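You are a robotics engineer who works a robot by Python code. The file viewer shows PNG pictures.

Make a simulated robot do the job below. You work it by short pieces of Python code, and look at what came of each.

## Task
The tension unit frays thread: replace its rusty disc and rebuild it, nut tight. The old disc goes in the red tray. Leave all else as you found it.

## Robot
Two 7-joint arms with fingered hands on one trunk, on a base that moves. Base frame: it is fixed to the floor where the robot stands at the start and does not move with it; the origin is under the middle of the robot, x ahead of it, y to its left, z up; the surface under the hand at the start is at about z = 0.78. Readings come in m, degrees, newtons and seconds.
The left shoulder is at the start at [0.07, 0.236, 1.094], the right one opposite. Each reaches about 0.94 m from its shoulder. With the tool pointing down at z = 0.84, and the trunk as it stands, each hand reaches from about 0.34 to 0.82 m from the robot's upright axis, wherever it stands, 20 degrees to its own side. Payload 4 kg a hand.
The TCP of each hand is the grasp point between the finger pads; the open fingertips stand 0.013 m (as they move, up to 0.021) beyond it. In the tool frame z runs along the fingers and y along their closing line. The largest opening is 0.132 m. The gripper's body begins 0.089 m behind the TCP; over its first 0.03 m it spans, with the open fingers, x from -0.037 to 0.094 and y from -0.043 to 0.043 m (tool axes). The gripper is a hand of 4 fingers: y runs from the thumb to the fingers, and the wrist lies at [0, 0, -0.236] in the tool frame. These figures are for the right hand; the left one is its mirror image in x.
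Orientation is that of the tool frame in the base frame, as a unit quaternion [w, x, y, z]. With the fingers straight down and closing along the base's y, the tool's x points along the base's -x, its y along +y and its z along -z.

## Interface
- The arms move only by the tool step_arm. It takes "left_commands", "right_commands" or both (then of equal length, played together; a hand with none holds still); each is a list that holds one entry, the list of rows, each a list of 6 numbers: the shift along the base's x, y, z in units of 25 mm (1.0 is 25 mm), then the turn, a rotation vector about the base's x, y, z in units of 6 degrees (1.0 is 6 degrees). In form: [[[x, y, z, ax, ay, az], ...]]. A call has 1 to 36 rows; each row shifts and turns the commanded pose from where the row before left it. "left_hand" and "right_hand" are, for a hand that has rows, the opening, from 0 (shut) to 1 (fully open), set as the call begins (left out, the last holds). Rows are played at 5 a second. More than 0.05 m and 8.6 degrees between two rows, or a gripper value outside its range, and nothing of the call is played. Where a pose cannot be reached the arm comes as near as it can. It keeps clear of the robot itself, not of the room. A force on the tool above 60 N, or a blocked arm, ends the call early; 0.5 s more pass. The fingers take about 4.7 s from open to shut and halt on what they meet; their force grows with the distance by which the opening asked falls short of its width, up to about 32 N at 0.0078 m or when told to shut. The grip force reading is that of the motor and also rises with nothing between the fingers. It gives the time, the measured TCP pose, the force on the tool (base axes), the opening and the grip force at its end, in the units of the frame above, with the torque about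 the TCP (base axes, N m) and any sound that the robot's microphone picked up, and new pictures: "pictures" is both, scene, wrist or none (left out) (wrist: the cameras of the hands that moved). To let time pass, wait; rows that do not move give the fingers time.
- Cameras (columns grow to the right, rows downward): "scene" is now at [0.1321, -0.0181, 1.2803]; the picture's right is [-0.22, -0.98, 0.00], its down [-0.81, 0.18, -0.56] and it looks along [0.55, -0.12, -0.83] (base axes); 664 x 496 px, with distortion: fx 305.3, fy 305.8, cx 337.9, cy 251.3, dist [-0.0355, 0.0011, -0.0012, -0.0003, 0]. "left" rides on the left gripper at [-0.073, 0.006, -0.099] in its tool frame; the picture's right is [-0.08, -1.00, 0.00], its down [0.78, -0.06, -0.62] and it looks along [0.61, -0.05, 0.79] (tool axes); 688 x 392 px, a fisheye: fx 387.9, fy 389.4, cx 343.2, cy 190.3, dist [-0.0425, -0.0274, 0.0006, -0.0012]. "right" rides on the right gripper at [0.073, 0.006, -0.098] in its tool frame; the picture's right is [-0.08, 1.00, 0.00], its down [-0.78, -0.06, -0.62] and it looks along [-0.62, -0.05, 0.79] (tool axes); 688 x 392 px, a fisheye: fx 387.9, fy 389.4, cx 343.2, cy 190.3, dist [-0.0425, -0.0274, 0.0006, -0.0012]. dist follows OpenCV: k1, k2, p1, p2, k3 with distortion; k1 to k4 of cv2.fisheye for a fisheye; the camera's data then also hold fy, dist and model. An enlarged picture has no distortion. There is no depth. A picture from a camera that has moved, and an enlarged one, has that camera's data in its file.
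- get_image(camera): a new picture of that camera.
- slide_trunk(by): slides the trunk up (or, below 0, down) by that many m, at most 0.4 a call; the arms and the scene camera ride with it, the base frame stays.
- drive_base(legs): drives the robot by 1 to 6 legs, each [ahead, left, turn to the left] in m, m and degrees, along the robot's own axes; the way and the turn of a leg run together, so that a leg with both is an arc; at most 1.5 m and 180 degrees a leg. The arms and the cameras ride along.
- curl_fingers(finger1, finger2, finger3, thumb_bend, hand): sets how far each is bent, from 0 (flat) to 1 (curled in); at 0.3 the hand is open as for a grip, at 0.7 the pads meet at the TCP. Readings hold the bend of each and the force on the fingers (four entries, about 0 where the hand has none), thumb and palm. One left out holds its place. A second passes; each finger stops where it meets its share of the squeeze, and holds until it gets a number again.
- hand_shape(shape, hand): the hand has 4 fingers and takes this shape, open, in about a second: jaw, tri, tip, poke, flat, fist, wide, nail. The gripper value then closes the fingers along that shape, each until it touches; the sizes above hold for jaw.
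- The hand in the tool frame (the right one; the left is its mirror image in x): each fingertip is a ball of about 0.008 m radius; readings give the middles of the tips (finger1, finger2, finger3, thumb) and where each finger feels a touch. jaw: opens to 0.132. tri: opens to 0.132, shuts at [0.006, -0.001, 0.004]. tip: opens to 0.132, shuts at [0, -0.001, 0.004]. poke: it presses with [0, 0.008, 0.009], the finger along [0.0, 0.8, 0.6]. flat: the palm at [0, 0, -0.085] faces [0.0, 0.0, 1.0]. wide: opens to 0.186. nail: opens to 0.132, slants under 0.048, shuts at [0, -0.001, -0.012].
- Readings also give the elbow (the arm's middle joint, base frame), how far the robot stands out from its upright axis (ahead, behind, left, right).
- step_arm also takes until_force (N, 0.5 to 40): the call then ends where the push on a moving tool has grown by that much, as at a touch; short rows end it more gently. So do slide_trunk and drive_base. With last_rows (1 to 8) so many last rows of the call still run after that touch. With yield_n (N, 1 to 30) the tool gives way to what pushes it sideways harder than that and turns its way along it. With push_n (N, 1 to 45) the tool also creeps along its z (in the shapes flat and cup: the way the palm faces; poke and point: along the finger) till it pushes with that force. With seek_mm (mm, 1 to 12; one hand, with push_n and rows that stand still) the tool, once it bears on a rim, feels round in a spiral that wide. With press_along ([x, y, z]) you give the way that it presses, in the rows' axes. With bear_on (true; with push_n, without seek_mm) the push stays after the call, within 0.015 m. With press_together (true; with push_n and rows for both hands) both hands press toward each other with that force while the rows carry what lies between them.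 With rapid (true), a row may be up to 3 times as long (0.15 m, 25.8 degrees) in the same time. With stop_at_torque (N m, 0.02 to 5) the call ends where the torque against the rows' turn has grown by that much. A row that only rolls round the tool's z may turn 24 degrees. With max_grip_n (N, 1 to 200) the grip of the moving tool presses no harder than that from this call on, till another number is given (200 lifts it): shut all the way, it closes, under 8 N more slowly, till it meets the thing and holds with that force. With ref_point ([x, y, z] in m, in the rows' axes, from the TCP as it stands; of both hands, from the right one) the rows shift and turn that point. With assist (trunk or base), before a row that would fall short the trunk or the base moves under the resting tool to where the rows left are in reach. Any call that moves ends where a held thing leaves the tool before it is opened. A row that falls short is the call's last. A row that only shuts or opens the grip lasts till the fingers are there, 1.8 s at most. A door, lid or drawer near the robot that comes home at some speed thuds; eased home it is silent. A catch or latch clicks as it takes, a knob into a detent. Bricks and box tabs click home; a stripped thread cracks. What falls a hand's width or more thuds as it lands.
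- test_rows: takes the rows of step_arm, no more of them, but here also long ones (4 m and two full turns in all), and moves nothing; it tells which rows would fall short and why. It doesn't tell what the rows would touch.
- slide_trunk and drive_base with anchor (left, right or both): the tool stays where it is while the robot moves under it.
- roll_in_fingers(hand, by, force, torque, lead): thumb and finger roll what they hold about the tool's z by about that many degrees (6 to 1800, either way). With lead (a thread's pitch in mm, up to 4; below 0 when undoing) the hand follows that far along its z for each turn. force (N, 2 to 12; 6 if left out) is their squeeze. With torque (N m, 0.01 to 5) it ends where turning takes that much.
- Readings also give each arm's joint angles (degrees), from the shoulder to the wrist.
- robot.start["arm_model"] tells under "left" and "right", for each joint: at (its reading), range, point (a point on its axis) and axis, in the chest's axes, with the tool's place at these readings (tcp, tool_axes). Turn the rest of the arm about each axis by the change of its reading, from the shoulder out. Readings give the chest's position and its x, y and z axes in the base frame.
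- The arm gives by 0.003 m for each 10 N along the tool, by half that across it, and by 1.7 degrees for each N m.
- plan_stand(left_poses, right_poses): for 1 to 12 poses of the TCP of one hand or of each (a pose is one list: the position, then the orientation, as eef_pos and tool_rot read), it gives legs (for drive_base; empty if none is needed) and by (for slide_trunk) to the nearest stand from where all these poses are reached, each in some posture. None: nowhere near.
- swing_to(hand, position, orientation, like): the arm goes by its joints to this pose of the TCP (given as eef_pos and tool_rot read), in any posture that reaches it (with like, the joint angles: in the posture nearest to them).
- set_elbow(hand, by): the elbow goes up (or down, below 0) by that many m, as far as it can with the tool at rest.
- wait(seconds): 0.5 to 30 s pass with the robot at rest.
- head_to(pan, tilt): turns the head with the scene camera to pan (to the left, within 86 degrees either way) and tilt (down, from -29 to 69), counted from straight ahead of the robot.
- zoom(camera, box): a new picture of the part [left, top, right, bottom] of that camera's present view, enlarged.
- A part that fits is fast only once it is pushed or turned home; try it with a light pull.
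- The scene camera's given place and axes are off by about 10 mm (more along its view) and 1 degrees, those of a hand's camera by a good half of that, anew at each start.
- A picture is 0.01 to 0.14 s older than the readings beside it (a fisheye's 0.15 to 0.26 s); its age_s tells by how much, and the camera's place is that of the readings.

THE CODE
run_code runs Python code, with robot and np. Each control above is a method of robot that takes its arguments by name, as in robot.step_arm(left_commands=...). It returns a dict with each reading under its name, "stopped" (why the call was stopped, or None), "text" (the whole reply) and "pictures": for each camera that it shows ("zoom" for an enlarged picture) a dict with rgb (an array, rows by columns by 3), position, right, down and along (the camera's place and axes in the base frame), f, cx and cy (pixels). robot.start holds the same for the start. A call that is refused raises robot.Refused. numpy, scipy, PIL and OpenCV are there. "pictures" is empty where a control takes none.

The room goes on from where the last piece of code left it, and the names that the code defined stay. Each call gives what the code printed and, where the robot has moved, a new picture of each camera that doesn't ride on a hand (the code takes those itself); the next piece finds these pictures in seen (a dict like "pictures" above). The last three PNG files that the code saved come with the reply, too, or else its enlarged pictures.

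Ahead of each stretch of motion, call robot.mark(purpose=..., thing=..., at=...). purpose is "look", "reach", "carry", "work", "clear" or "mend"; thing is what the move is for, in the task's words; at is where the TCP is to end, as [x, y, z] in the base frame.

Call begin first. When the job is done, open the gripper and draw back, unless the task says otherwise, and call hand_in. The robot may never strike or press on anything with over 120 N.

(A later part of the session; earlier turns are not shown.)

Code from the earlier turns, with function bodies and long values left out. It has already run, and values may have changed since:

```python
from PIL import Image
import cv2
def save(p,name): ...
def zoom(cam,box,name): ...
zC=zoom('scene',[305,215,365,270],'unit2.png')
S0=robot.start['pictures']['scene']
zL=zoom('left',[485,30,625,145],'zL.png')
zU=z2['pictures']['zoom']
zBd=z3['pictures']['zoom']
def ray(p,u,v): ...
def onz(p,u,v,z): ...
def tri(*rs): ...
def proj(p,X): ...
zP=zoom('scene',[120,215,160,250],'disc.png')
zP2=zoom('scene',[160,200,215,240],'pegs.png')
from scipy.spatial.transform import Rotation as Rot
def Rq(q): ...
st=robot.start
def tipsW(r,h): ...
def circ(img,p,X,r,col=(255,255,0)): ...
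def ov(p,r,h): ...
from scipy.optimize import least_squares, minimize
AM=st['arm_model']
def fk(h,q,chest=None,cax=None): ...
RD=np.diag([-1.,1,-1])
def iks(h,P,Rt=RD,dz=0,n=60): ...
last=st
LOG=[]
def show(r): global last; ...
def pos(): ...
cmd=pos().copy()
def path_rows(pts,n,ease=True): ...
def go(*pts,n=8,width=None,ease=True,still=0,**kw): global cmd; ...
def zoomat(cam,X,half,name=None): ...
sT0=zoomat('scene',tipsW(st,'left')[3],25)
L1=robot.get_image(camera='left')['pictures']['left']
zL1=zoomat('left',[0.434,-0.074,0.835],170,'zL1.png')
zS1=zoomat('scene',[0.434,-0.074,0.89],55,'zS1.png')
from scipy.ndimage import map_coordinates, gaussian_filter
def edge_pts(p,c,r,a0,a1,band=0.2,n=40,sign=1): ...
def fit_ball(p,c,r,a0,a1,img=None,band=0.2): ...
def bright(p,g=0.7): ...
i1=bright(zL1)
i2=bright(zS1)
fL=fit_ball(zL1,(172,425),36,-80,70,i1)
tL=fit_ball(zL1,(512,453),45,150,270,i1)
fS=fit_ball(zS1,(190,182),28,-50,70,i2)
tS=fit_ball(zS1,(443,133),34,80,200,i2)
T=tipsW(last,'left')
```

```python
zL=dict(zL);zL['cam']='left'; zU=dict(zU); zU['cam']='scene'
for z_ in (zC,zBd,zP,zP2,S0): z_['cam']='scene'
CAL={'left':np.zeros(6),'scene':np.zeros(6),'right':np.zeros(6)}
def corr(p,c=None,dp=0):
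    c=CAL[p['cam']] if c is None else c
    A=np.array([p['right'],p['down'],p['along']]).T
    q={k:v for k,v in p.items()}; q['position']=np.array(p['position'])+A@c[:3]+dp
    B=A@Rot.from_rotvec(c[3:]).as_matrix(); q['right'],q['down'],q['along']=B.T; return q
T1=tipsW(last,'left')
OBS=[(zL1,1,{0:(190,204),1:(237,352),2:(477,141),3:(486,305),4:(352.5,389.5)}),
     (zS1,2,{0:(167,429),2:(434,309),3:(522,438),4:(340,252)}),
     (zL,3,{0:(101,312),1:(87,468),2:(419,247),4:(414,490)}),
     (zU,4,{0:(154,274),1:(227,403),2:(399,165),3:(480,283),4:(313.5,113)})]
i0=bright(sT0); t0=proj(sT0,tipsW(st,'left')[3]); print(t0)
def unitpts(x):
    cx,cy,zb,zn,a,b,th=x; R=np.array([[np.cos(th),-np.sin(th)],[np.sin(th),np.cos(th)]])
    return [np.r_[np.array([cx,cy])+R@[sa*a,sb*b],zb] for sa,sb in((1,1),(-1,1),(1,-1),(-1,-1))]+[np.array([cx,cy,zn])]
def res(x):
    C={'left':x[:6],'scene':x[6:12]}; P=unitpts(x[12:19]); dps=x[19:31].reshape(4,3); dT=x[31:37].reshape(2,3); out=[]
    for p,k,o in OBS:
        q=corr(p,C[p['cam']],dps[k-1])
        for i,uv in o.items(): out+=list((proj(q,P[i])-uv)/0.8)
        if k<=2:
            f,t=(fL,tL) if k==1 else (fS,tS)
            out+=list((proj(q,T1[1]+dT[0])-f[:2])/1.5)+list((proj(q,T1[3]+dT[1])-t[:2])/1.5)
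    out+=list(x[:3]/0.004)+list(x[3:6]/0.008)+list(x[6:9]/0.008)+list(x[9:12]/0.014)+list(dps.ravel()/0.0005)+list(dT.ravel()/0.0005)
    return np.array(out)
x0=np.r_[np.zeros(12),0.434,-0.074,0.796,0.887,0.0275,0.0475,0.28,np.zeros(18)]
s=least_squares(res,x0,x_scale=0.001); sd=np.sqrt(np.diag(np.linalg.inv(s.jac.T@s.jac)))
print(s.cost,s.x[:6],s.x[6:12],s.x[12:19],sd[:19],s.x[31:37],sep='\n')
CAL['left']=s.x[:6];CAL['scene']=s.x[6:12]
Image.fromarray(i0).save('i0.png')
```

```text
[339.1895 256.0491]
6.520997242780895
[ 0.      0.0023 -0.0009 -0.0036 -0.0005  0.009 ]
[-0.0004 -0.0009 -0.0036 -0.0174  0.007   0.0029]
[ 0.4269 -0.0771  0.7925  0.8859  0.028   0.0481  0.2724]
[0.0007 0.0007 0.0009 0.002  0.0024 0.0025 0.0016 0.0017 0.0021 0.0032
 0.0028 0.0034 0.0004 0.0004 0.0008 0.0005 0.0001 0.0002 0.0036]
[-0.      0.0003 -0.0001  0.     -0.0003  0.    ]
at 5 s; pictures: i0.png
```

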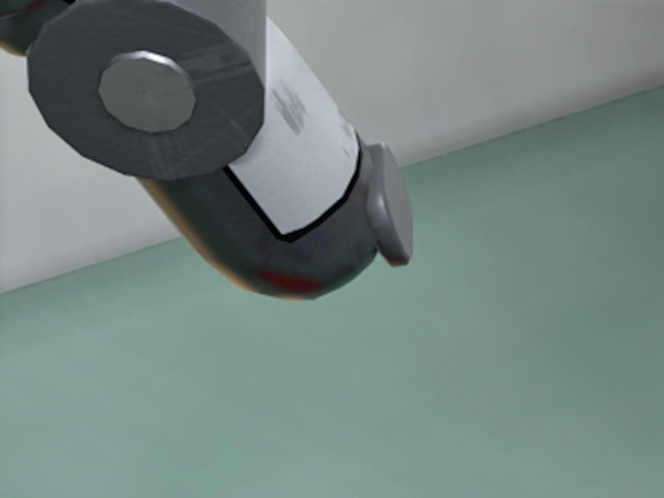

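```python
SX=s.x[12:14].copy(); UP=unitpts(s.x[12:19])
def hcirc(img,p,c,r,col=(255,255,0)):
    pts=np.array([proj(p,np.array(c)+r*np.array([np.cos(t),np.sin(t),0])) for t in np.linspace(0,6.283,60)])
    cv2.polylines(img,[np.round(pts*16).astype(np.int32)],True,col,1,cv2.LINE_AA,4)
def fit_h(p,uvs,xy=None,z=None,r=None,x0=None):
    # horizontal circle from edge pixels; any of xy, z, r may be fixed
    def un(x):
        return (x[:2] if xy is None else xy),(x[2] if z is None else z),(x[3] if r is None else r)
    def f(x):
        c,zz,rr=un(x); return [1000*(np.linalg.norm(onz(p,u,v,zz)[:2]-c)-rr) for u,v in uvs]
    x0=np.r_[onz(p,*np.mean(uvs,0),z or 0.85),0.012] if x0 is None else x0
    ss=least_squares(f,x0,x_scale=0.001); c,zz,rr=un(ss.x); return np.r_[c,zz,rr],np.abs(ss.fun).max().round(2)
q=corr(zC,dp=s.x[28:31])
print('nut top',fit_h(q,[(226,143),(378,140),(302,81),(303,202)],xy=SX))
print('nut bottom',fit_h(q,[(303,251),(260,240),(350,237),(237,217)],xy=SX))
print('rust top outer',fit_h(q,[(219,262),(391,258),(305,329),(235,219),(372,216)],xy=SX))
print('rust bottom',fit_h(q,[(305,337)],xy=SX,r=0.016))
print('lower disc bottom',fit_h(q,[(305,360)],xy=SX,r=0.016))
print('sleeve top',fit_h(q,[(252,240),(357,237),(305,281)],xy=SX))
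print('sleeve bottom',fit_h(q,[(255,280),(355,277),(305,313)],xy=SX))
img=bright(q)
for zz,rr in((0.8859,0.0135),(0.871,0.0135),(0.85,0.016)): hcirc(img,q,np.r_[SX,zz],rr)
Image.fromarray(img).resize((1328,996),Image.LANCZOS).save('i1.png')
zR2=zoom('right',[615,0,675,14],'zR.png')
zK=zoom('scene',[368,112,408,152],'zK.png')
```

```text
nut top (array([ 0.4269, -0.0771,  0.8856,  0.0137]), np.float64(0.03))
nut bottom (array([ 0.4269, -0.0771,  0.7928,  0.0455]), np.float64(6.42))
rust top outer (array([ 0.4269, -0.0771,  0.8485,  0.0164]), np.float64(0.19))
rust bottom (array([ 0.4269, -0.0771,  0.8452,  0.016 ]), np.float64(0.0))
lower disc bottom (array([ 0.4269, -0.0771,  0.7872,  0.016 ]), np.float64(0.0))
sleeve top (array([ 0.4269, -0.0771,  0.8552,  0.01  ]), np.float64(0.08))
sleeve bottom (array([ 0.4269, -0.0771,  0.8441,  0.0098]), np.float64(0.01))
at 5 s; pictures: i1.png, zR.png, zK.png
```

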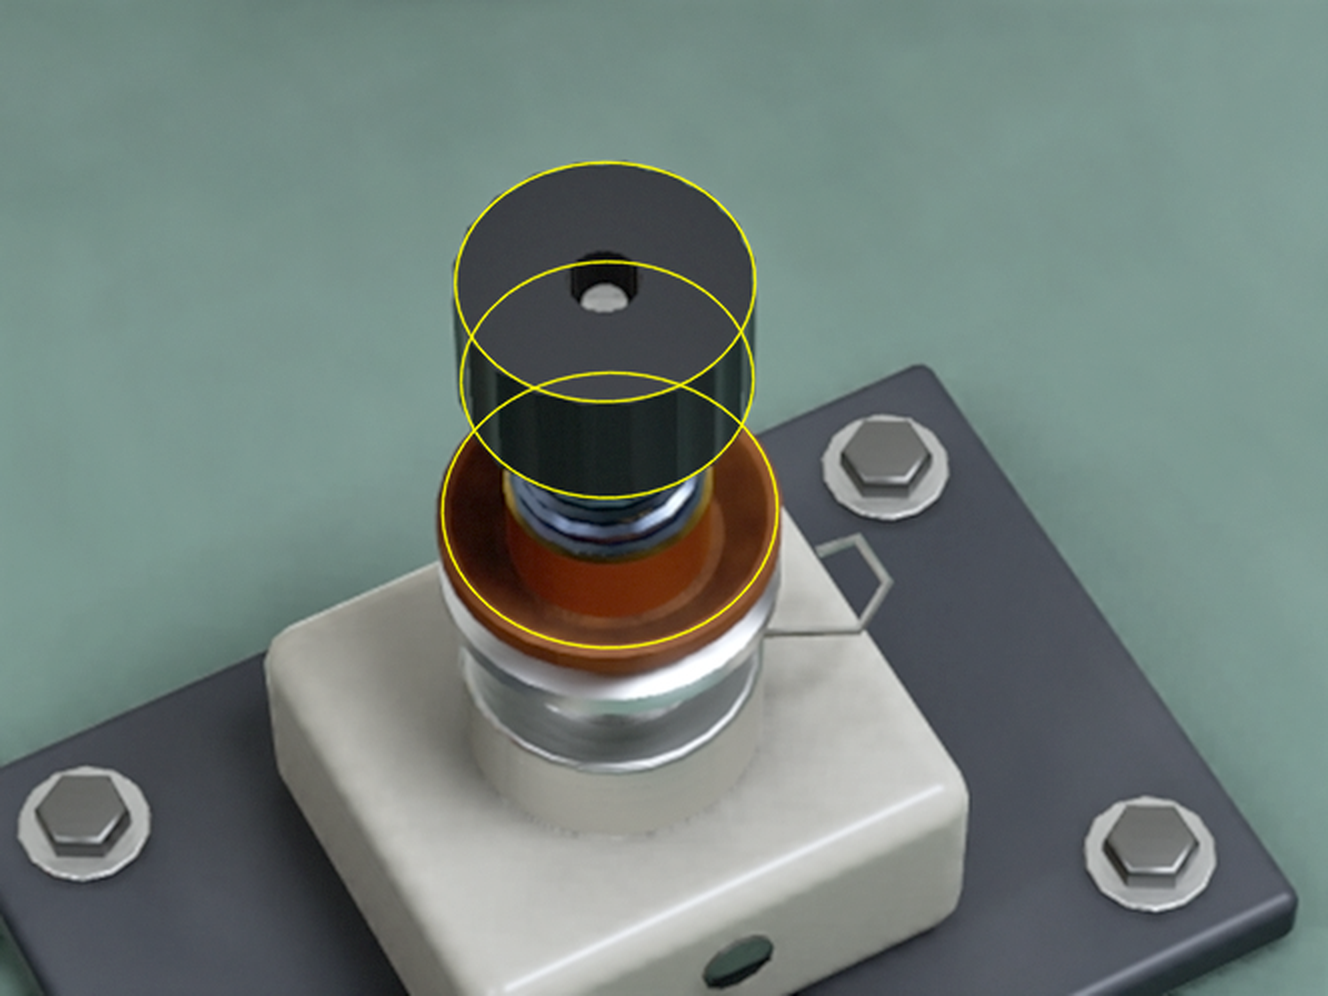

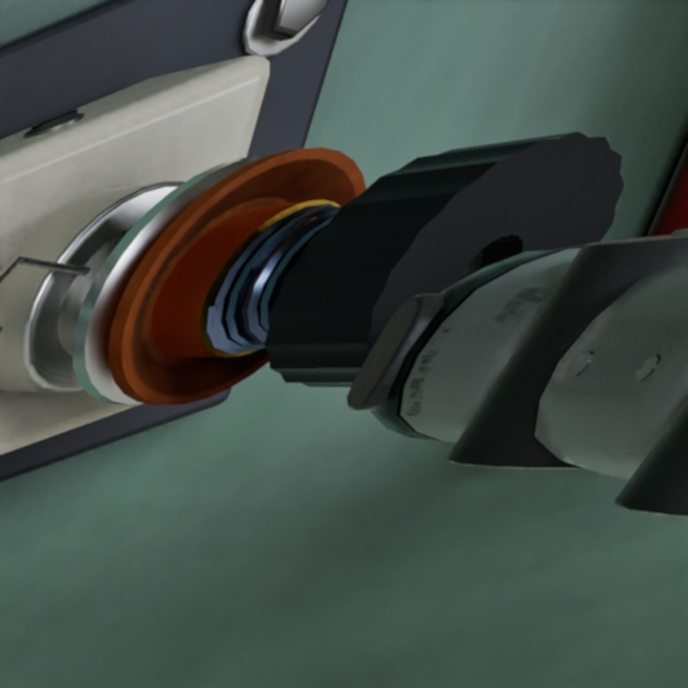

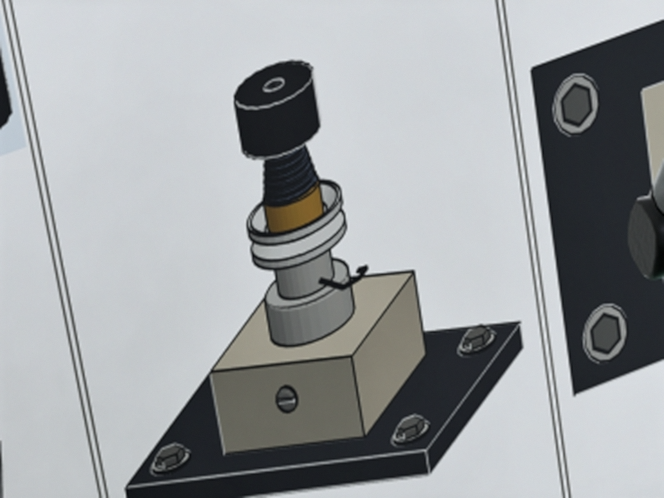

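```python
def goto(T,*via,**kw):
    # aim so that the measured TCP ends at T
    off=cmd-pos(); return go(*[np.array(v)+off for v in via],np.array(T)+off,**kw)
def views(X,hl=80,hs=30,right=False):
    a=zoomat('left',X,hl,'vL.png'); b=zoomat('scene',np.array(X)+[0.007,0.003,0.002],hs,'vS.png')
    c=None
    if right:
        c=dict(robot.zoom(camera='right',box=[615,0,688,14])['pictures']['zoom']); c['cam']='right'; save(c,'vR.png')
    return a,b,c
goto([SX[0],SX[1]+0.0005,0.8825],n=7,width=0.037)
v2=views([*SX,0.878],right=True)
```

```text
time: 6.8
left_eef_pos: [0.4268, -0.077, 0.8818]
left_tool_rot: [-0.001, 0.0, 1.0, 0.001]
left_wrist_force: [-0.9, 0.3, 0.2]
left_wrist_torque: [-0.03, 0.01, -0.05]
left_opening: 0.0371
left_grip_force: 0.1
left_shape: tip
left_bend: [0.02, 0.59, 0.03, 0.59]
left_finger forces: [0.0, 0.0, 0.2, 0.0, 0.0, 0.0]
left_fingertips: [[-0.0233, 0.1017, -0.0119], [0.0001, 0.0259, 0.0052], [0.0235, 0.1003, -0.009], [0.0001, -0.0288, 0.0029]]
left_joint angles: [126.3, -1.7, -110.8, 102.5, -60.5, 30.8, -74.4]
left_elbow: [0.358, 0.1965, 1.2882]
left joints allow a turn about the tool's z of: [110.0, -250.0]
trunk travel left (down, up): [-0.573, 0.367]
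chest position: [0.0032, -0.0015, 1.0929]
stopped None cmd [ 0.4271 -0.0788  0.8813]
at 7 s; pictures: scene, vL.png, vS.png, vR.png
```

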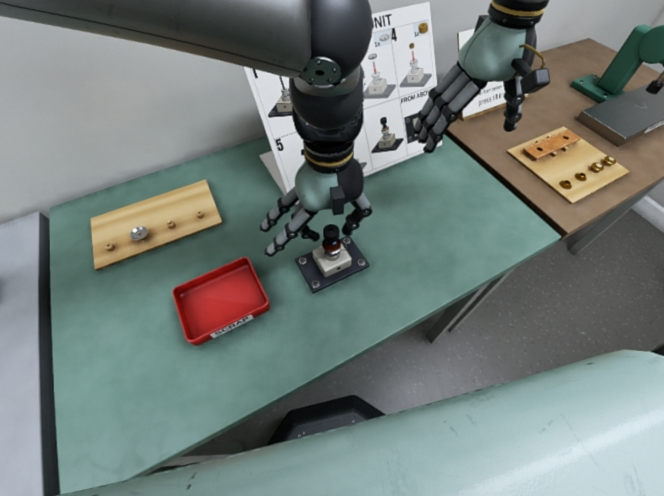

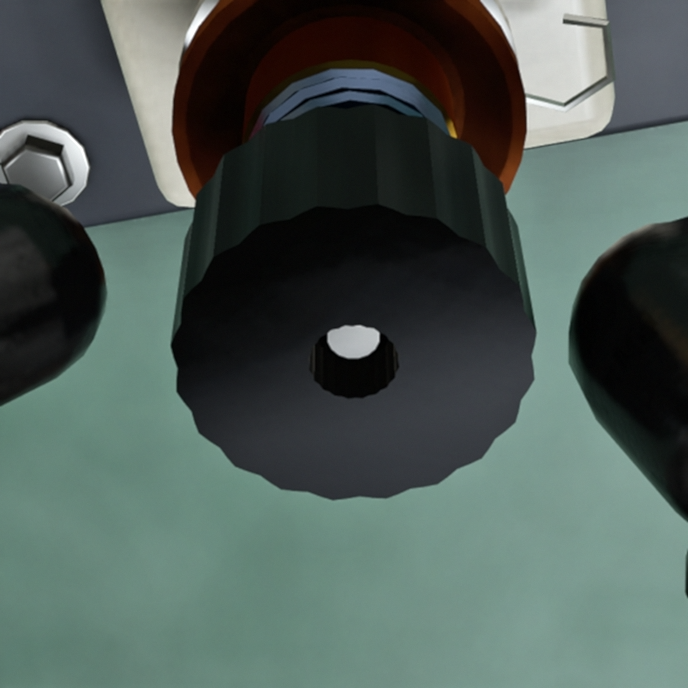

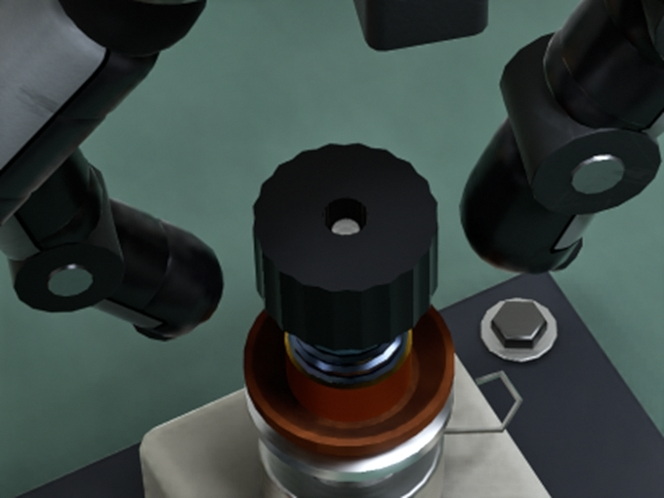

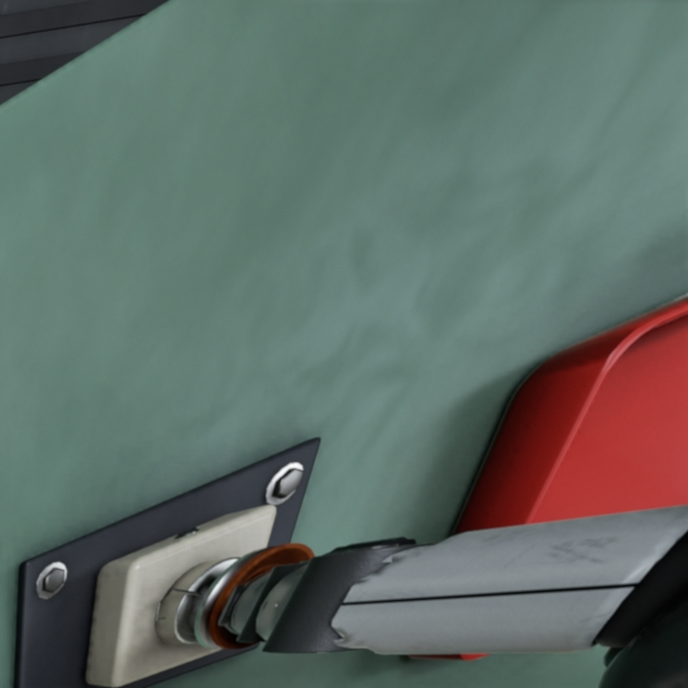

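```python
a,b=corr(v2[0]),corr(v2[1])
X,e=tri(ray(a,354,361),ray(b,346,216)); print(X,e,X-pos())
T=tipsW(last,'left'); print(T[1],T[3])
def ovl(v,circs=(),tips=True):
    ims=[]
    for p in v[:2]:
        q=corr(p); im=bright(q)
        if tips:
            T=tipsW(p['r'],'left'); circ(im,q,T[1],0.0077); circ(im,q,T[3],0.0092)
        for c,r in circs: hcirc(im,q,c,r,(0,255,255))
        ims.append(np.pad(im,((0,688-im.shape[0]),(0,0),(0,0))))
    Image.fromarray(np.hstack(ims)).save('ov.png')
ovl(v2,[([*SX,0.8857],0.0137),([*SX,0.871],0.0137),([*SX,0.8485],0.0164),([*SX,0.8827],0.002)])
```

```text
[ 0.4275 -0.0774  0.885 ] [0.00017703656395850272, 0.00017703656395851651] [ 0.0007 -0.0004  0.0032]
[ 0.4267 -0.0511  0.8767] [ 0.4267 -0.1058  0.8788]
at 7 s; pictures: ov.png
```

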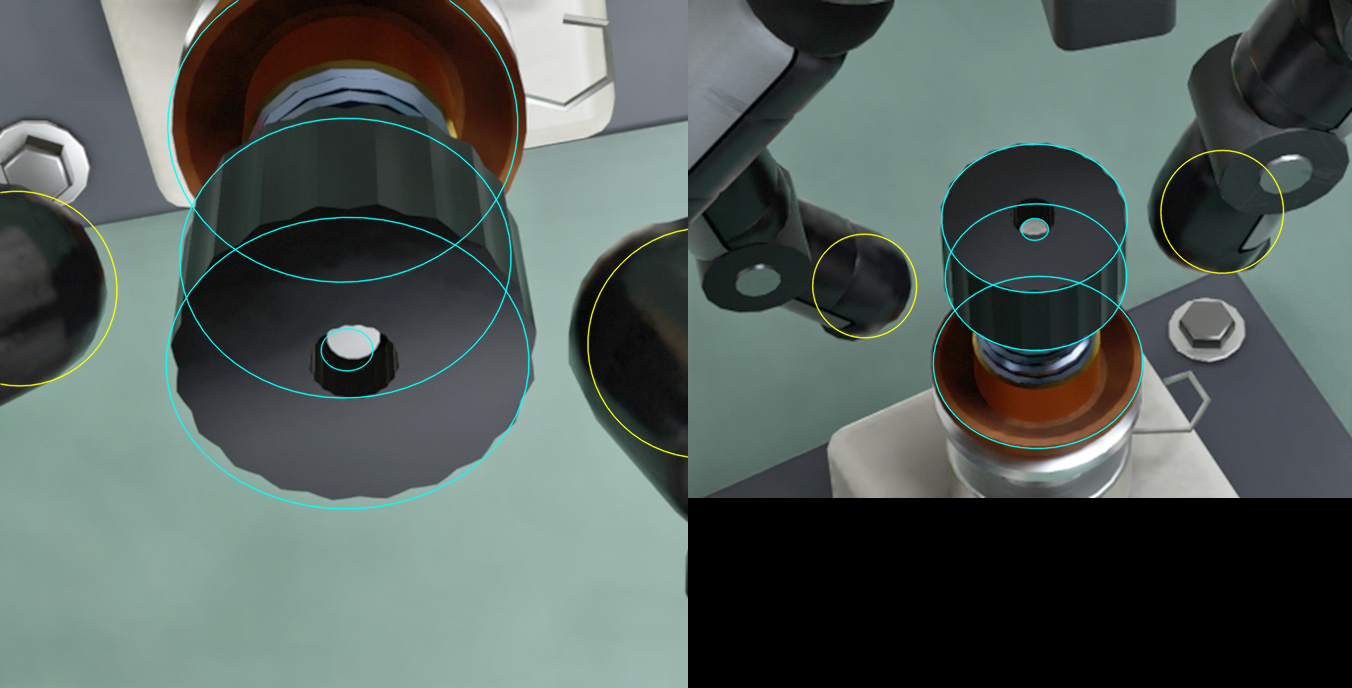

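```python
robot.mark(purpose='work',thing='nut of the tension unit (unscrew)',at=[0.427,-0.077,0.893])
r=robot.roll_in_fingers(hand='left',by=-360,force=8,lead=-1.0); show(r); print(r['stopped']); cmd=pos().copy()
v3=views([*SX,0.878])
ovl(v3,[([*SX,0.8857],0.0137)])
```

```text
time: 29.3
left_eef_pos: [0.4266, -0.077, 0.8827]
left_tool_rot: [-0.002, 1.0, 0.0, 0.0]
left_wrist_force: [-0.4, -0.1, -0.6]
left_mean force: [-0.53, -0.45, -0.12]
left_wrist_torque: [0.01, 0.0, 0.0]
left_opening: 0.033
left_grip_force: 0.1
left_shape: tip
left_bend: [0.05, 0.6, 0.04, 0.6]
left_finger forces: [0.0, 0.0, 0.0, 0.1, 0.0, 0.1]
left_fingertips: [[-0.0239, 0.0983, -0.008], [0.0001, 0.0255, 0.0052], [0.0229, 0.0989, -0.0094], [0.0001, -0.0261, 0.004]]
left_joint angles: [112.2, 0.6, -95.2, 98.6, -81.8, 21.1, 98.4]
left_elbow: [0.3937, 0.2107, 1.2229]
trunk travel left (down, up): [-0.573, 0.367]
chest position: [0.0033, -0.0015, 1.0925]
fingers rolled: -360.0
strokes: 3
None
at 29 s; pictures: scene, vL.png, vS.png, ov.png
```

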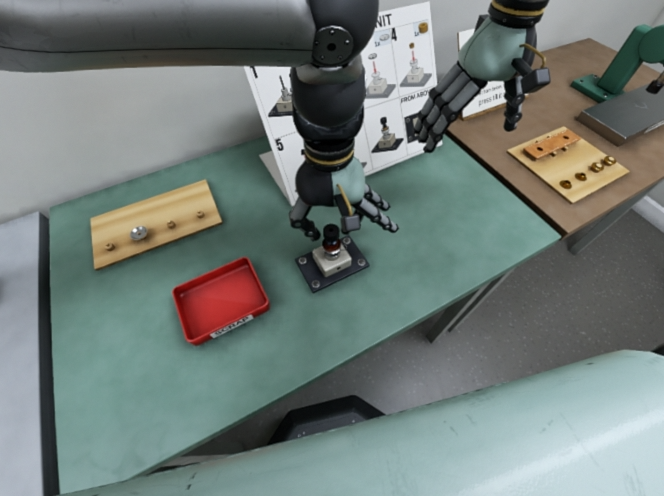

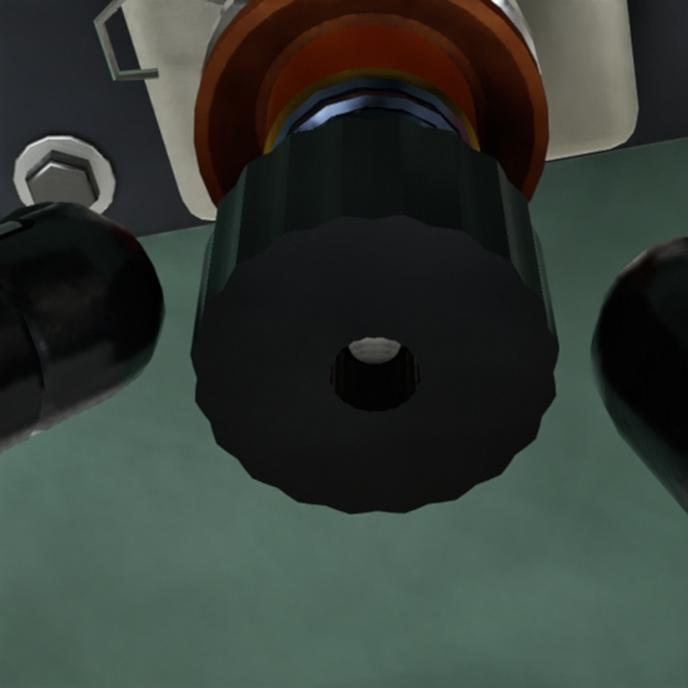

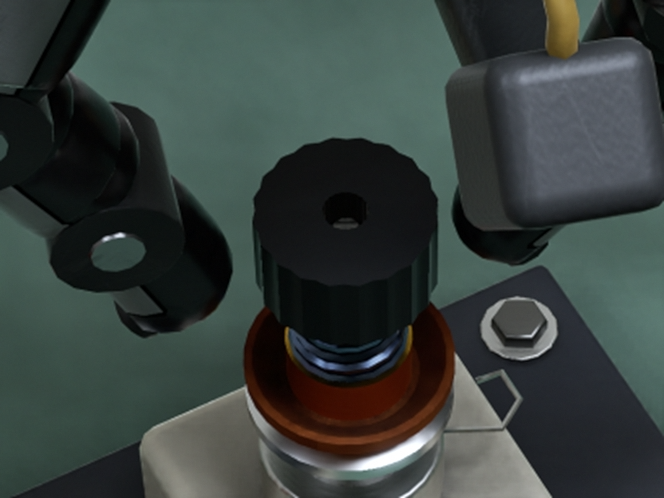

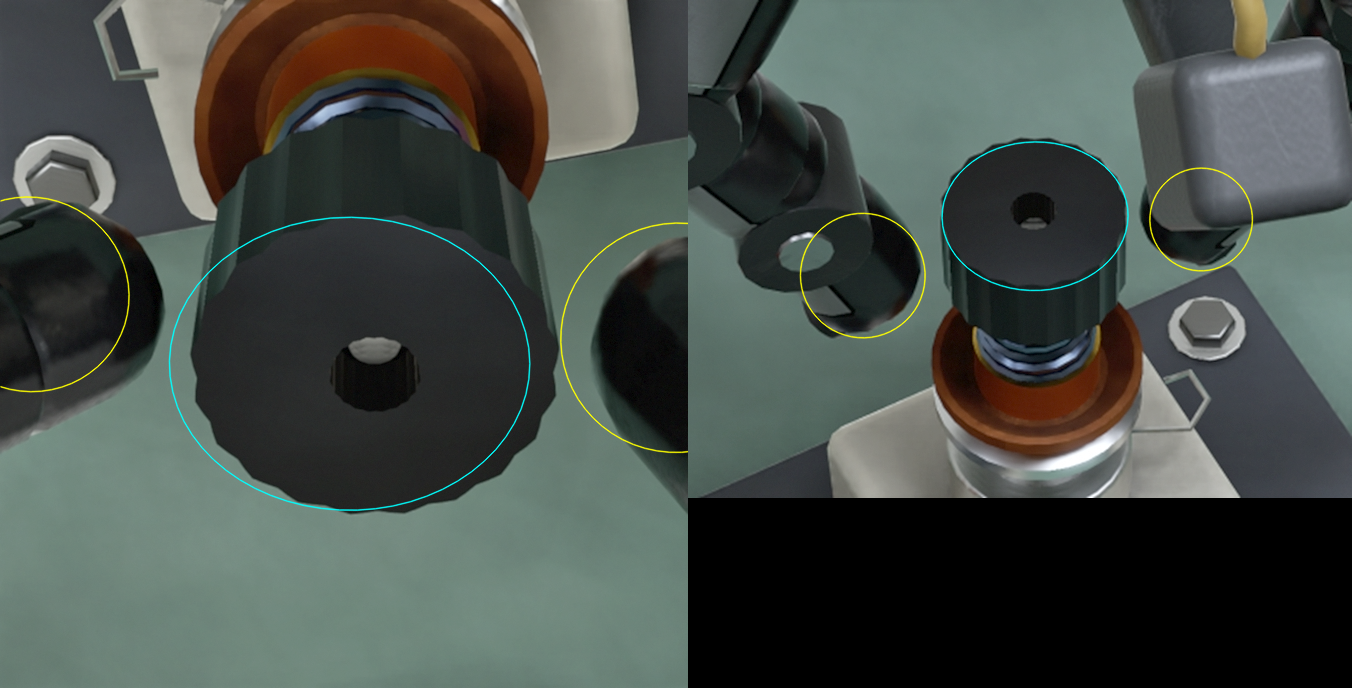

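```python
w3=zoomat('left',[*SX,0.85],150,'w3.png')
r=robot.roll_in_fingers(hand='left',by=-1080,force=6,lead=-1.4); show(r); print(r['stopped']); cmd=pos().copy()
v4=views([*SX,pos()[2]-0.004])
```

```text
time: 94.8
left_eef_pos: [0.4259, -0.077, 0.8867]
left_tool_rot: [-0.003, 0.908, 0.418, -0.005]
left_wrist_force: [0.3, 0.2, 0.3]
left_mean force: [-0.27, -0.41, -0.52]
left_wrist_torque: [0.01, -0.01, -0.01]
left_opening: 0.0302
left_grip_force: 0.0
left_shape: tip
left_bend: [0.07, 0.6, 0.04, 0.61]
left_finger forces: [0.0, 0.0, 0.0, 0.1, 0.0, 0.0]
left_fingertips: [[-0.0231, 0.0973, -0.0078], [-0.0001, 0.0247, 0.0059], [0.024, 0.0995, -0.0103], [0.0001, -0.0261, 0.004]]
left_joint angles: [111.3, 0.8, -93.8, 98.0, -83.5, 21.1, 147.2]
left_elbow: [0.3936, 0.2089, 1.2184]
trunk travel left (down, up): [-0.572, 0.368]
chest position: [0.0032, -0.0018, 1.0914]
fingers rolled: -950.0
strokes: 6
None
at 95 s; pictures: scene, w3.png, vL.png, vS.png
```

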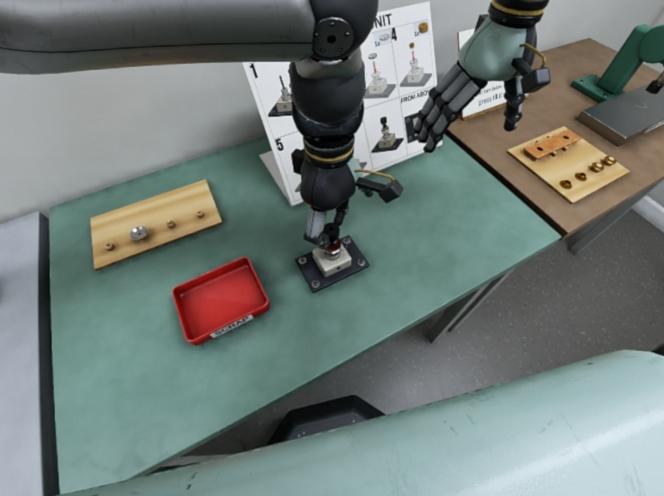

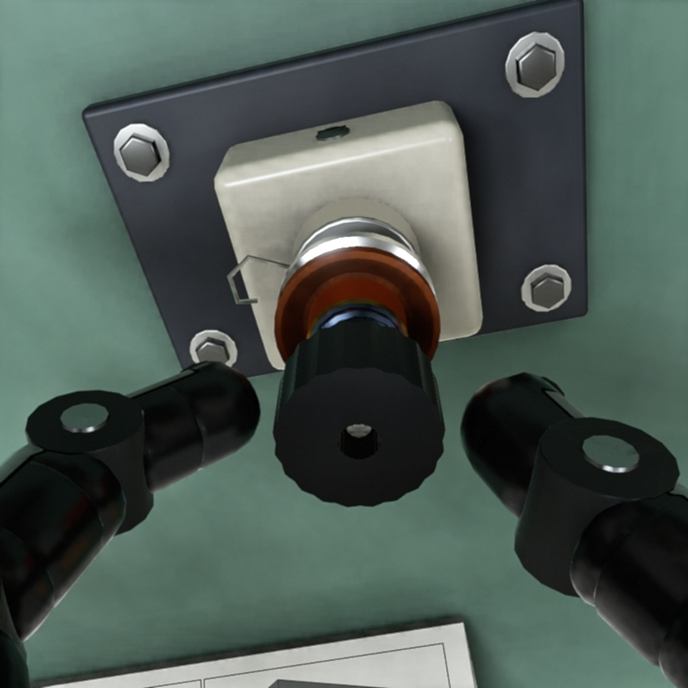

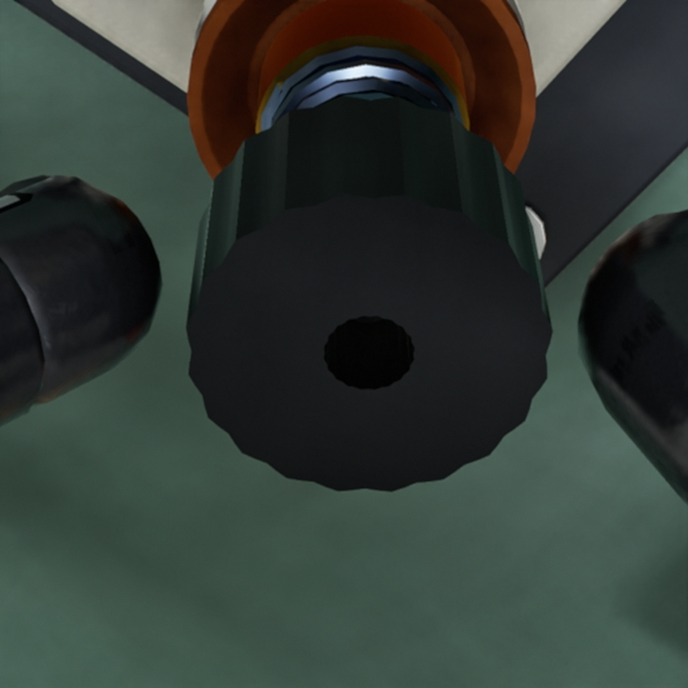

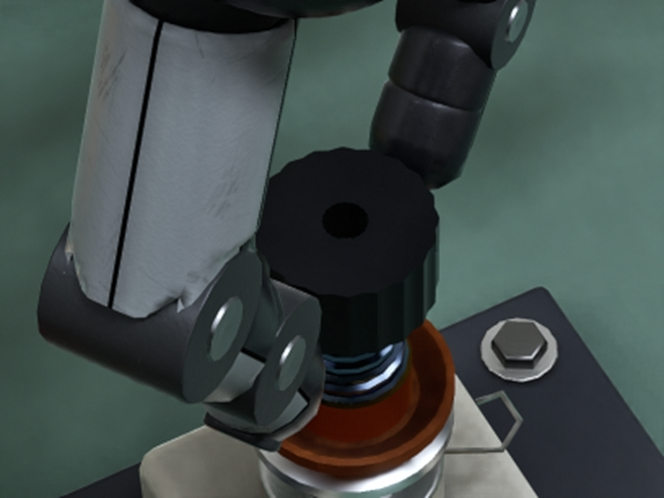

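```python
def zaxis(p,u,v,xy=None):
    return tri(ray(corr(p),u,v),(np.r_[SX if xy is None else xy,0],np.array([0,0,1.])))
print(zaxis(v2[1],346,216),zaxis(v3[1],345,210.5),zaxis(v4[1],345,220),sep='\n')
print(zaxis(v2[0],354,361),zaxis(v3[0],375,374),zaxis(v4[0],369,353),sep='\n')
w4=zoomat('left',[*SX,0.84],170,'w4.png')
print(r['text'][-600:])
zR2=zoom('right',[615,0,675,14],'zR.png')
```

```text
(array([ 0.4269, -0.0771,  0.8858]), [5.081866835445101e-06, 5.081866835403149e-06])
(array([ 0.4269, -0.077 ,  0.8868]), [0.00011729969255783811, 0.00011729969255792684])
(array([ 0.4269, -0.077 ,  0.8896]), [8.983850651400147e-05, 8.983850651406545e-05])
(array([ 0.4269, -0.0774,  0.8842]), [0.0002759937524000305, 0.00027599375240000643])
(array([ 0.4268, -0.0761,  0.8858]), [0.0009786511192625975, 0.0009786511192625886])
(array([ 0.4262, -0.0766,  0.8881]), [0.0008119355230415498, 0.000811935523041534])
3, 0.3]
right_finger forces: [0.1, 0.1, 0.0, 0.0, 0.1, 0.0]
right_fingertips: [[0.0226, 0.0745, 0.0056], [0.0005, 0.0737, 0.0046], [-0.0225, 0.0741, 0.0051], [0.0, -0.0747, 0.0045]]
right_joint angles: [-22.0, 146.3, 26.9, 108.1, -61.8, 44.5, 54.9]
right_elbow: [0.2079, -0.4166, 1.3562]
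trunk travel left (down, up): [-0.572, 0.368]
robot x, y, heading: [0.0002, -0.0024, 0.1]
stands out: [0.547, 0.288, 0.293, 0.5]
chest position: [0.0032, -0.0018, 1.0914]
chest axes: [[1.0, 0.0, -0.0033], [0.0, 1.0, 0.0014], [0.0033, -0.0014, 1.0]]
head pan, tilt: [-12.6, 55.5]
fingers rolled: -950.0
strokes: 6
at 95 s; pictures: w4.png, zR.png
```

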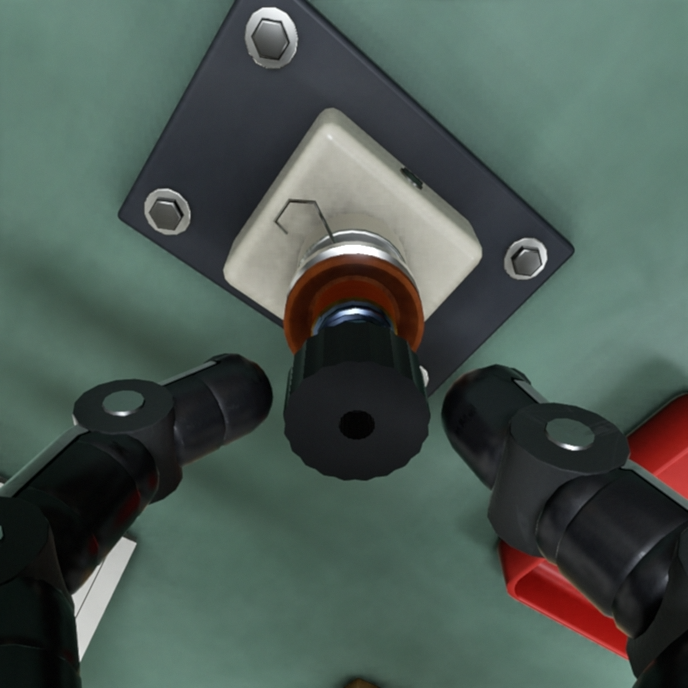

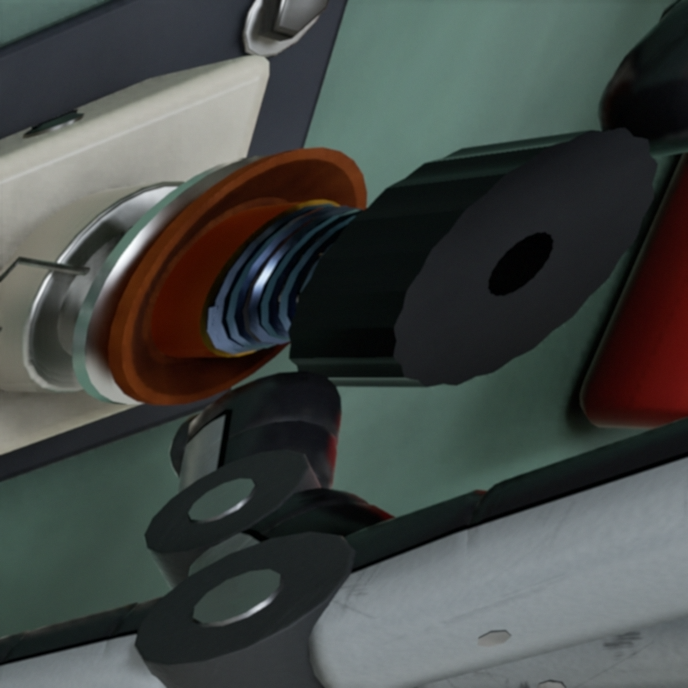

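```python
for p in (zL1,v2[0],v3[0],w3,v4[0],w4):
    R=Rq(p['r']['left_tool_rot']); print(R.T@(p['position']-np.array(p['r']['left_eef_pos'])),R.T@p['right'],R.T@p['along'],p['f'],p['cx'],p['cy'],p['r']['left_fingertips'][1],p['r']['left_fingertips'][3])
i1=bright(w3);i2=bright(w4)
f3=fit_ball(w3,(212,410),48,-70,70,i1,0.12); t3=fit_ball(w3,(517,430),55,150,260,i1,0.12)
f4=fit_ball(w4,(230,397),42,-70,70,i2,0.12); t4=fit_ball(w4,(491,413),48,150,260,i2,0.12)
print(f3,t3,f4,t4)
Image.fromarray(np.hstack([i1,i2])).save('i1.png')
```

```text
[-0.0721  0.0058 -0.0978] [-0.0784 -0.9969  0.0007] [ 0.616  -0.048   0.7863] 645.9 332.0 487.1 [0.0, 0.0319, 0.0048] [-0.0002, -0.0346, 0.003]
[-0.0734  0.007  -0.0989] [-0.0788 -0.9968 -0.0015] [ 0.6157 -0.0499  0.7863] 1600.7 331.7 420.0 [0.0001, 0.0259, 0.0052] [0.0001, -0.0288, 0.0029]
[-0.0723  0.0041 -0.0996] [-0.0768 -0.997  -0.0012] [ 0.6132 -0.0482  0.7884] 1597.5 371.7 437.7 [0.0001, 0.0255, 0.0052] [0.0001, -0.0261, 0.004]
[-0.0723  0.0041 -0.0996] [-0.0768 -0.997  -0.0012] [ 0.6132 -0.0482  0.7884] 749.0 357.5 471.5 [0.0001, 0.0255, 0.0052] [0.0001, -0.0261, 0.004]
[-0.073   0.0054 -0.0985] [-0.0793 -0.9968  0.001 ] [ 0.6154 -0.0481  0.7868] 1600.7 362.4 415.4 [-0.0001, 0.0247, 0.0059] [0.0001, -0.0261, 0.004]
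[-0.073   0.0054 -0.0985] [-0.0793 -0.9968  0.001 ] [ 0.6154 -0.0481  0.7868] 646.2 354.1 450.1 [-0.0001, 0.0247, 0.0059] [0.0001, -0.0261, 0.004]
[213.0083 410.3998   0.0601] [514.5113 430.4881   0.0701] [231.352  395.6082   0.061 ] [488.8235 414.6974   0.0713]
at 95 s; pictures: i1.png
```

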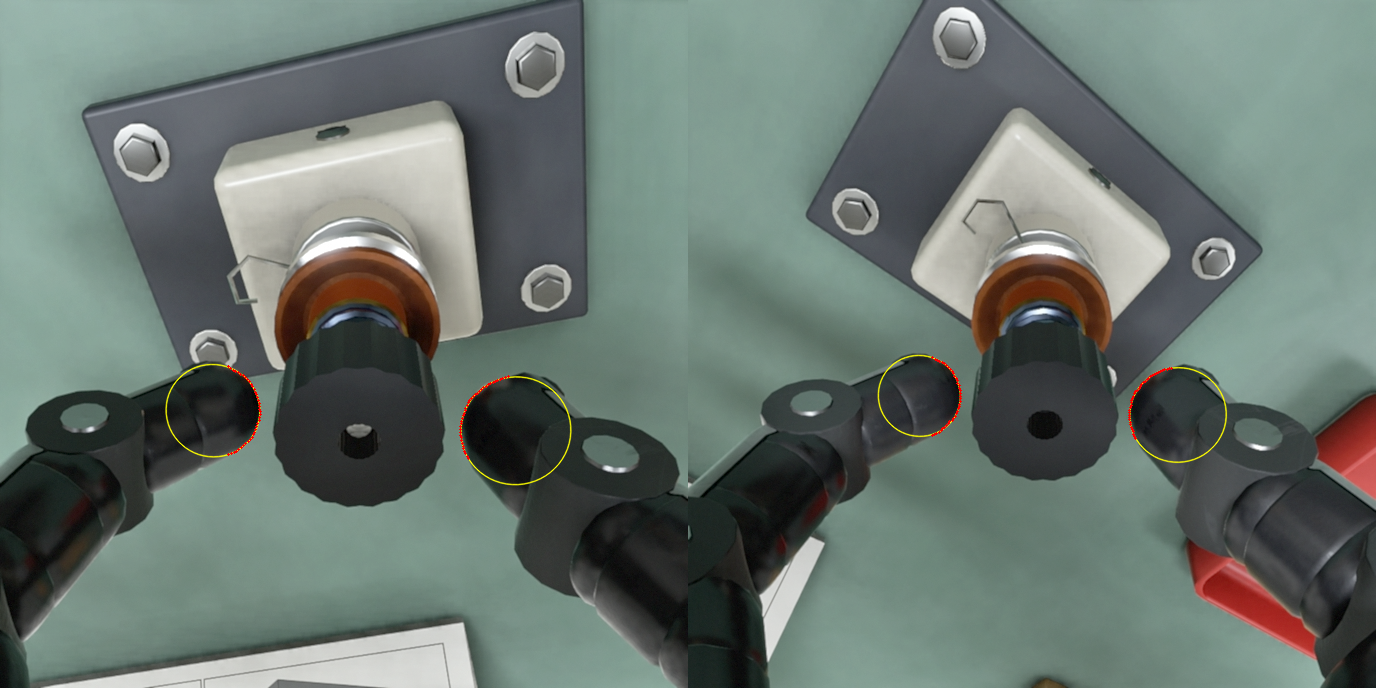

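```python
CN=np.array([-0.0728,0.0059,-0.0986]); 
_r=np.array([-0.0783,-0.9969,0.0]);_a=np.array([0.6148,-0.0483,0.7872]);_a/=np.linalg.norm(_a);_r-=_a*(_r@_a);_r/=np.linalg.norm(_r)
AN=np.array([_r,np.cross(_a,_r),_a]).T
zL['r']=st
def prior(p):
    R1=Rq(p['r']['left_tool_rot']); A=np.array([p['right'],p['down'],p['along']]).T
    R=Rot.from_matrix([R1,A@AN.T]).mean().as_matrix()
    return 0.5*(np.array(p['r']['left_eef_pos'])+np.array(p['position'])-R@CN),R
def handcam(p,d=np.zeros(6),c=None):
    c=CAL['left'] if c is None else c
    if 'pr' not in p: p['pr']=prior(p)
    P,R=p['pr']; P=P+d[:3]; R=Rot.from_rotvec(d[3:]).as_matrix()@R
    q=dict(p); q['position']=P+R@(CN+AN@c[:3]); q['right'],q['down'],q['along']=(R@AN@Rot.from_rotvec(c[3:]).as_matrix()).T
    q['P']=P;q['R']=R; return q
HO=[(zL1,{0:(190,204),1:(237,352),2:(477,141),3:(486,305),4:(352.5,389.5)},(fL,tL),0),
    (zL,{0:(101,312),1:(87,468),2:(419,247),4:(414,490)},None,0),
    (w3,{3:(138,155),1:(537.5,67),0:(548,291),2:(211,356),4:(359,442)},(f3,t3),0.001),
    (w4,{3:(270,39),2:(165.5,213),1:(527.5,260),4:(357,425)},(f4,t4),0.00365)]
SO=[(zS1,{0:(167,429),2:(434,309),3:(522,438),4:(340,252)}),(zU,{0:(154,274),1:(227,403),2:(399,165),3:(480,283),4:(313.5,113)})]
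def res(x):
    P=unitpts(x[12:19]); out=[]; k=19
    dT=x[k:k+6].reshape(2,3);k+=6; out+=list(dT.ravel()/0.0005)
    for j,(p,o,tp,dz) in enumerate(HO):
        d=x[k:k+6];k+=6; q=handcam(p,d,x[:6]); out+=list(d[:3]/0.0004)+list(d[3:]/0.0015)
        for i,uv in o.items(): out+=list((proj(q,P[i]+[0,0,dz*(i==4)])-uv)/0.8)
        if tp:
            Tt=np.array(p['r']['left_fingertips'])[[1,3]]+(dT if j==0 else 0); Tw=q['P']+Tt@q['R'].T
            if j==0: T0=Tw
            for t,f in zip(Tw,tp): out+=list((proj(q,t)-f[:2])/(1.5 if j==0 else 3))
    for j,(p,o) in enumerate(SO):
        d=x[k:k+3];k+=3; q=corr(p,x[6:12],d); out+=list(d/0.0006)
        for i,uv in o.items(): out+=list((proj(q,P[i])-uv)/0.8)
        if j==0:
            for t,f in zip(T0,(fS,tS)): out+=list((proj(q,t)-f[:2])/1.5)
    out+=list(x[:3]/0.004)+list(x[3:6]/0.008)+list(x[6:9]/0.008)+list(x[9:12]/0.014)
    return np.array(out)
s2=least_squares(res,np.r_[s.x[:19],np.zeros(36)],x_scale=0.001); sd=np.sqrt(np.diag(np.linalg.inv(s2.jac.T@s2.jac)))
print(s2.cost,len(s2.fun),s2.x[:6],s2.x[6:12],s2.x[12:19],sd[:19],s2.x[25:49].reshape(4,6),sep='\n')
CAL['left']=s2.x[:6];CAL['scene']=s2.x[6:12]; SX=s2.x[12:14].copy(); UP=unitpts(s2.x[12:19])
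for j in range(4): print(handcam(HO[j][0],s2.x[25+6*j:31+6*j])['P'])
q=corr(zBd)
for uv in [(121,327),(253,282),(379,238),(499,196)]: print('peg',onz(q,*uv,0.81))
```

```text
14.046227849384929
118
[-0.0005  0.0023  0.0008 -0.0036 -0.0006  0.0075]
[-0.0002 -0.0003 -0.0023 -0.0179  0.0065  0.0026]
[ 0.4261 -0.0769  0.7921  0.8853  0.0279  0.048   0.2728]
[0.0003 0.0003 0.0006 0.0019 0.002  0.0023 0.0015 0.0016 0.0019 0.0028
 0.0026 0.003  0.0003 0.0002 0.0007 0.0005 0.0001 0.0002 0.0031]
[[-0.0003 -0.0001 -0.0001 -0.      0.0002  0.0006]
 [-0.      0.0001 -0.      0.0001 -0.0001 -0.0013]
 [ 0.     -0.0002 -0.0001  0.      0.001   0.0006]
 [ 0.0003  0.0002  0.0002  0.001  -0.0006 -0.0001]]
[ 0.4331 -0.072   0.9228]
[0.4638 0.1427 1.0392]
[ 0.4268 -0.0763  0.8831]
[ 0.4259 -0.0767  0.8869]
peg [0.5454 0.3357 0.81  ]
peg [0.5595 0.2787 0.81  ]
peg [0.5743 0.2216 0.81  ]
peg [0.5892 0.1644 0.81  ]
at 95 s; pictures: none, as the robot has not moved
```

```python
_corr=corr
def corr(p,c=None,dp=0):
    return handcam(p) if p['cam']=='left' else _corr(p,c,dp)
r=robot.roll_in_fingers(hand='left',by=-1800,force=6,lead=-1.0); show(r); print(r['stopped']); cmd=pos().copy()
v5=views([*SX,pos()[2]-0.004])
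zR2=zoom('right',[615,0,675,14],'zR.png')
```

```text
time: 109.9
left_eef_pos: [0.4273, -0.0762, 0.8937]
left_tool_rot: [-0.005, 0.908, 0.419, -0.006]
left_wrist_force: [-0.3, 0.7, 0.0]
left_wrist_torque: [-0.01, 0.01, 0.0]
left_opening: 0.0201
left_grip_force: 6.3
left_shape: tip
left_bend: [0.24, 0.63, 0.25, 0.64]
left_finger forces: [0.1, 5.9, 0.1, 0.1, 6.0, 0.0]
left_fingertips: [[-0.023, 0.0797, 0.004], [-0.0003, 0.0192, 0.005], [0.0226, 0.0788, 0.0036], [0.0002, -0.0194, 0.0044]]
left_touch: [-, [0.0014, 0.0124, 0.0048], -, [-0.0016, -0.0126, 0.0035]]
left_joint angles: [115.4, 0.6, -97.3, 98.4, -79.2, 24.8, 147.9]
left_elbow: [0.3853, 0.205, 1.237]
trunk travel left (down, up): [-0.572, 0.368]
chest position: [0.0039, -0.0022, 1.0917]
fingers rolled: -180.0
strokes: 2
stopped: it has come off its thread and is still held
it has come off its thread and is still held
at 110 s; pictures: scene, vL.png, vS.png, zR.png
```

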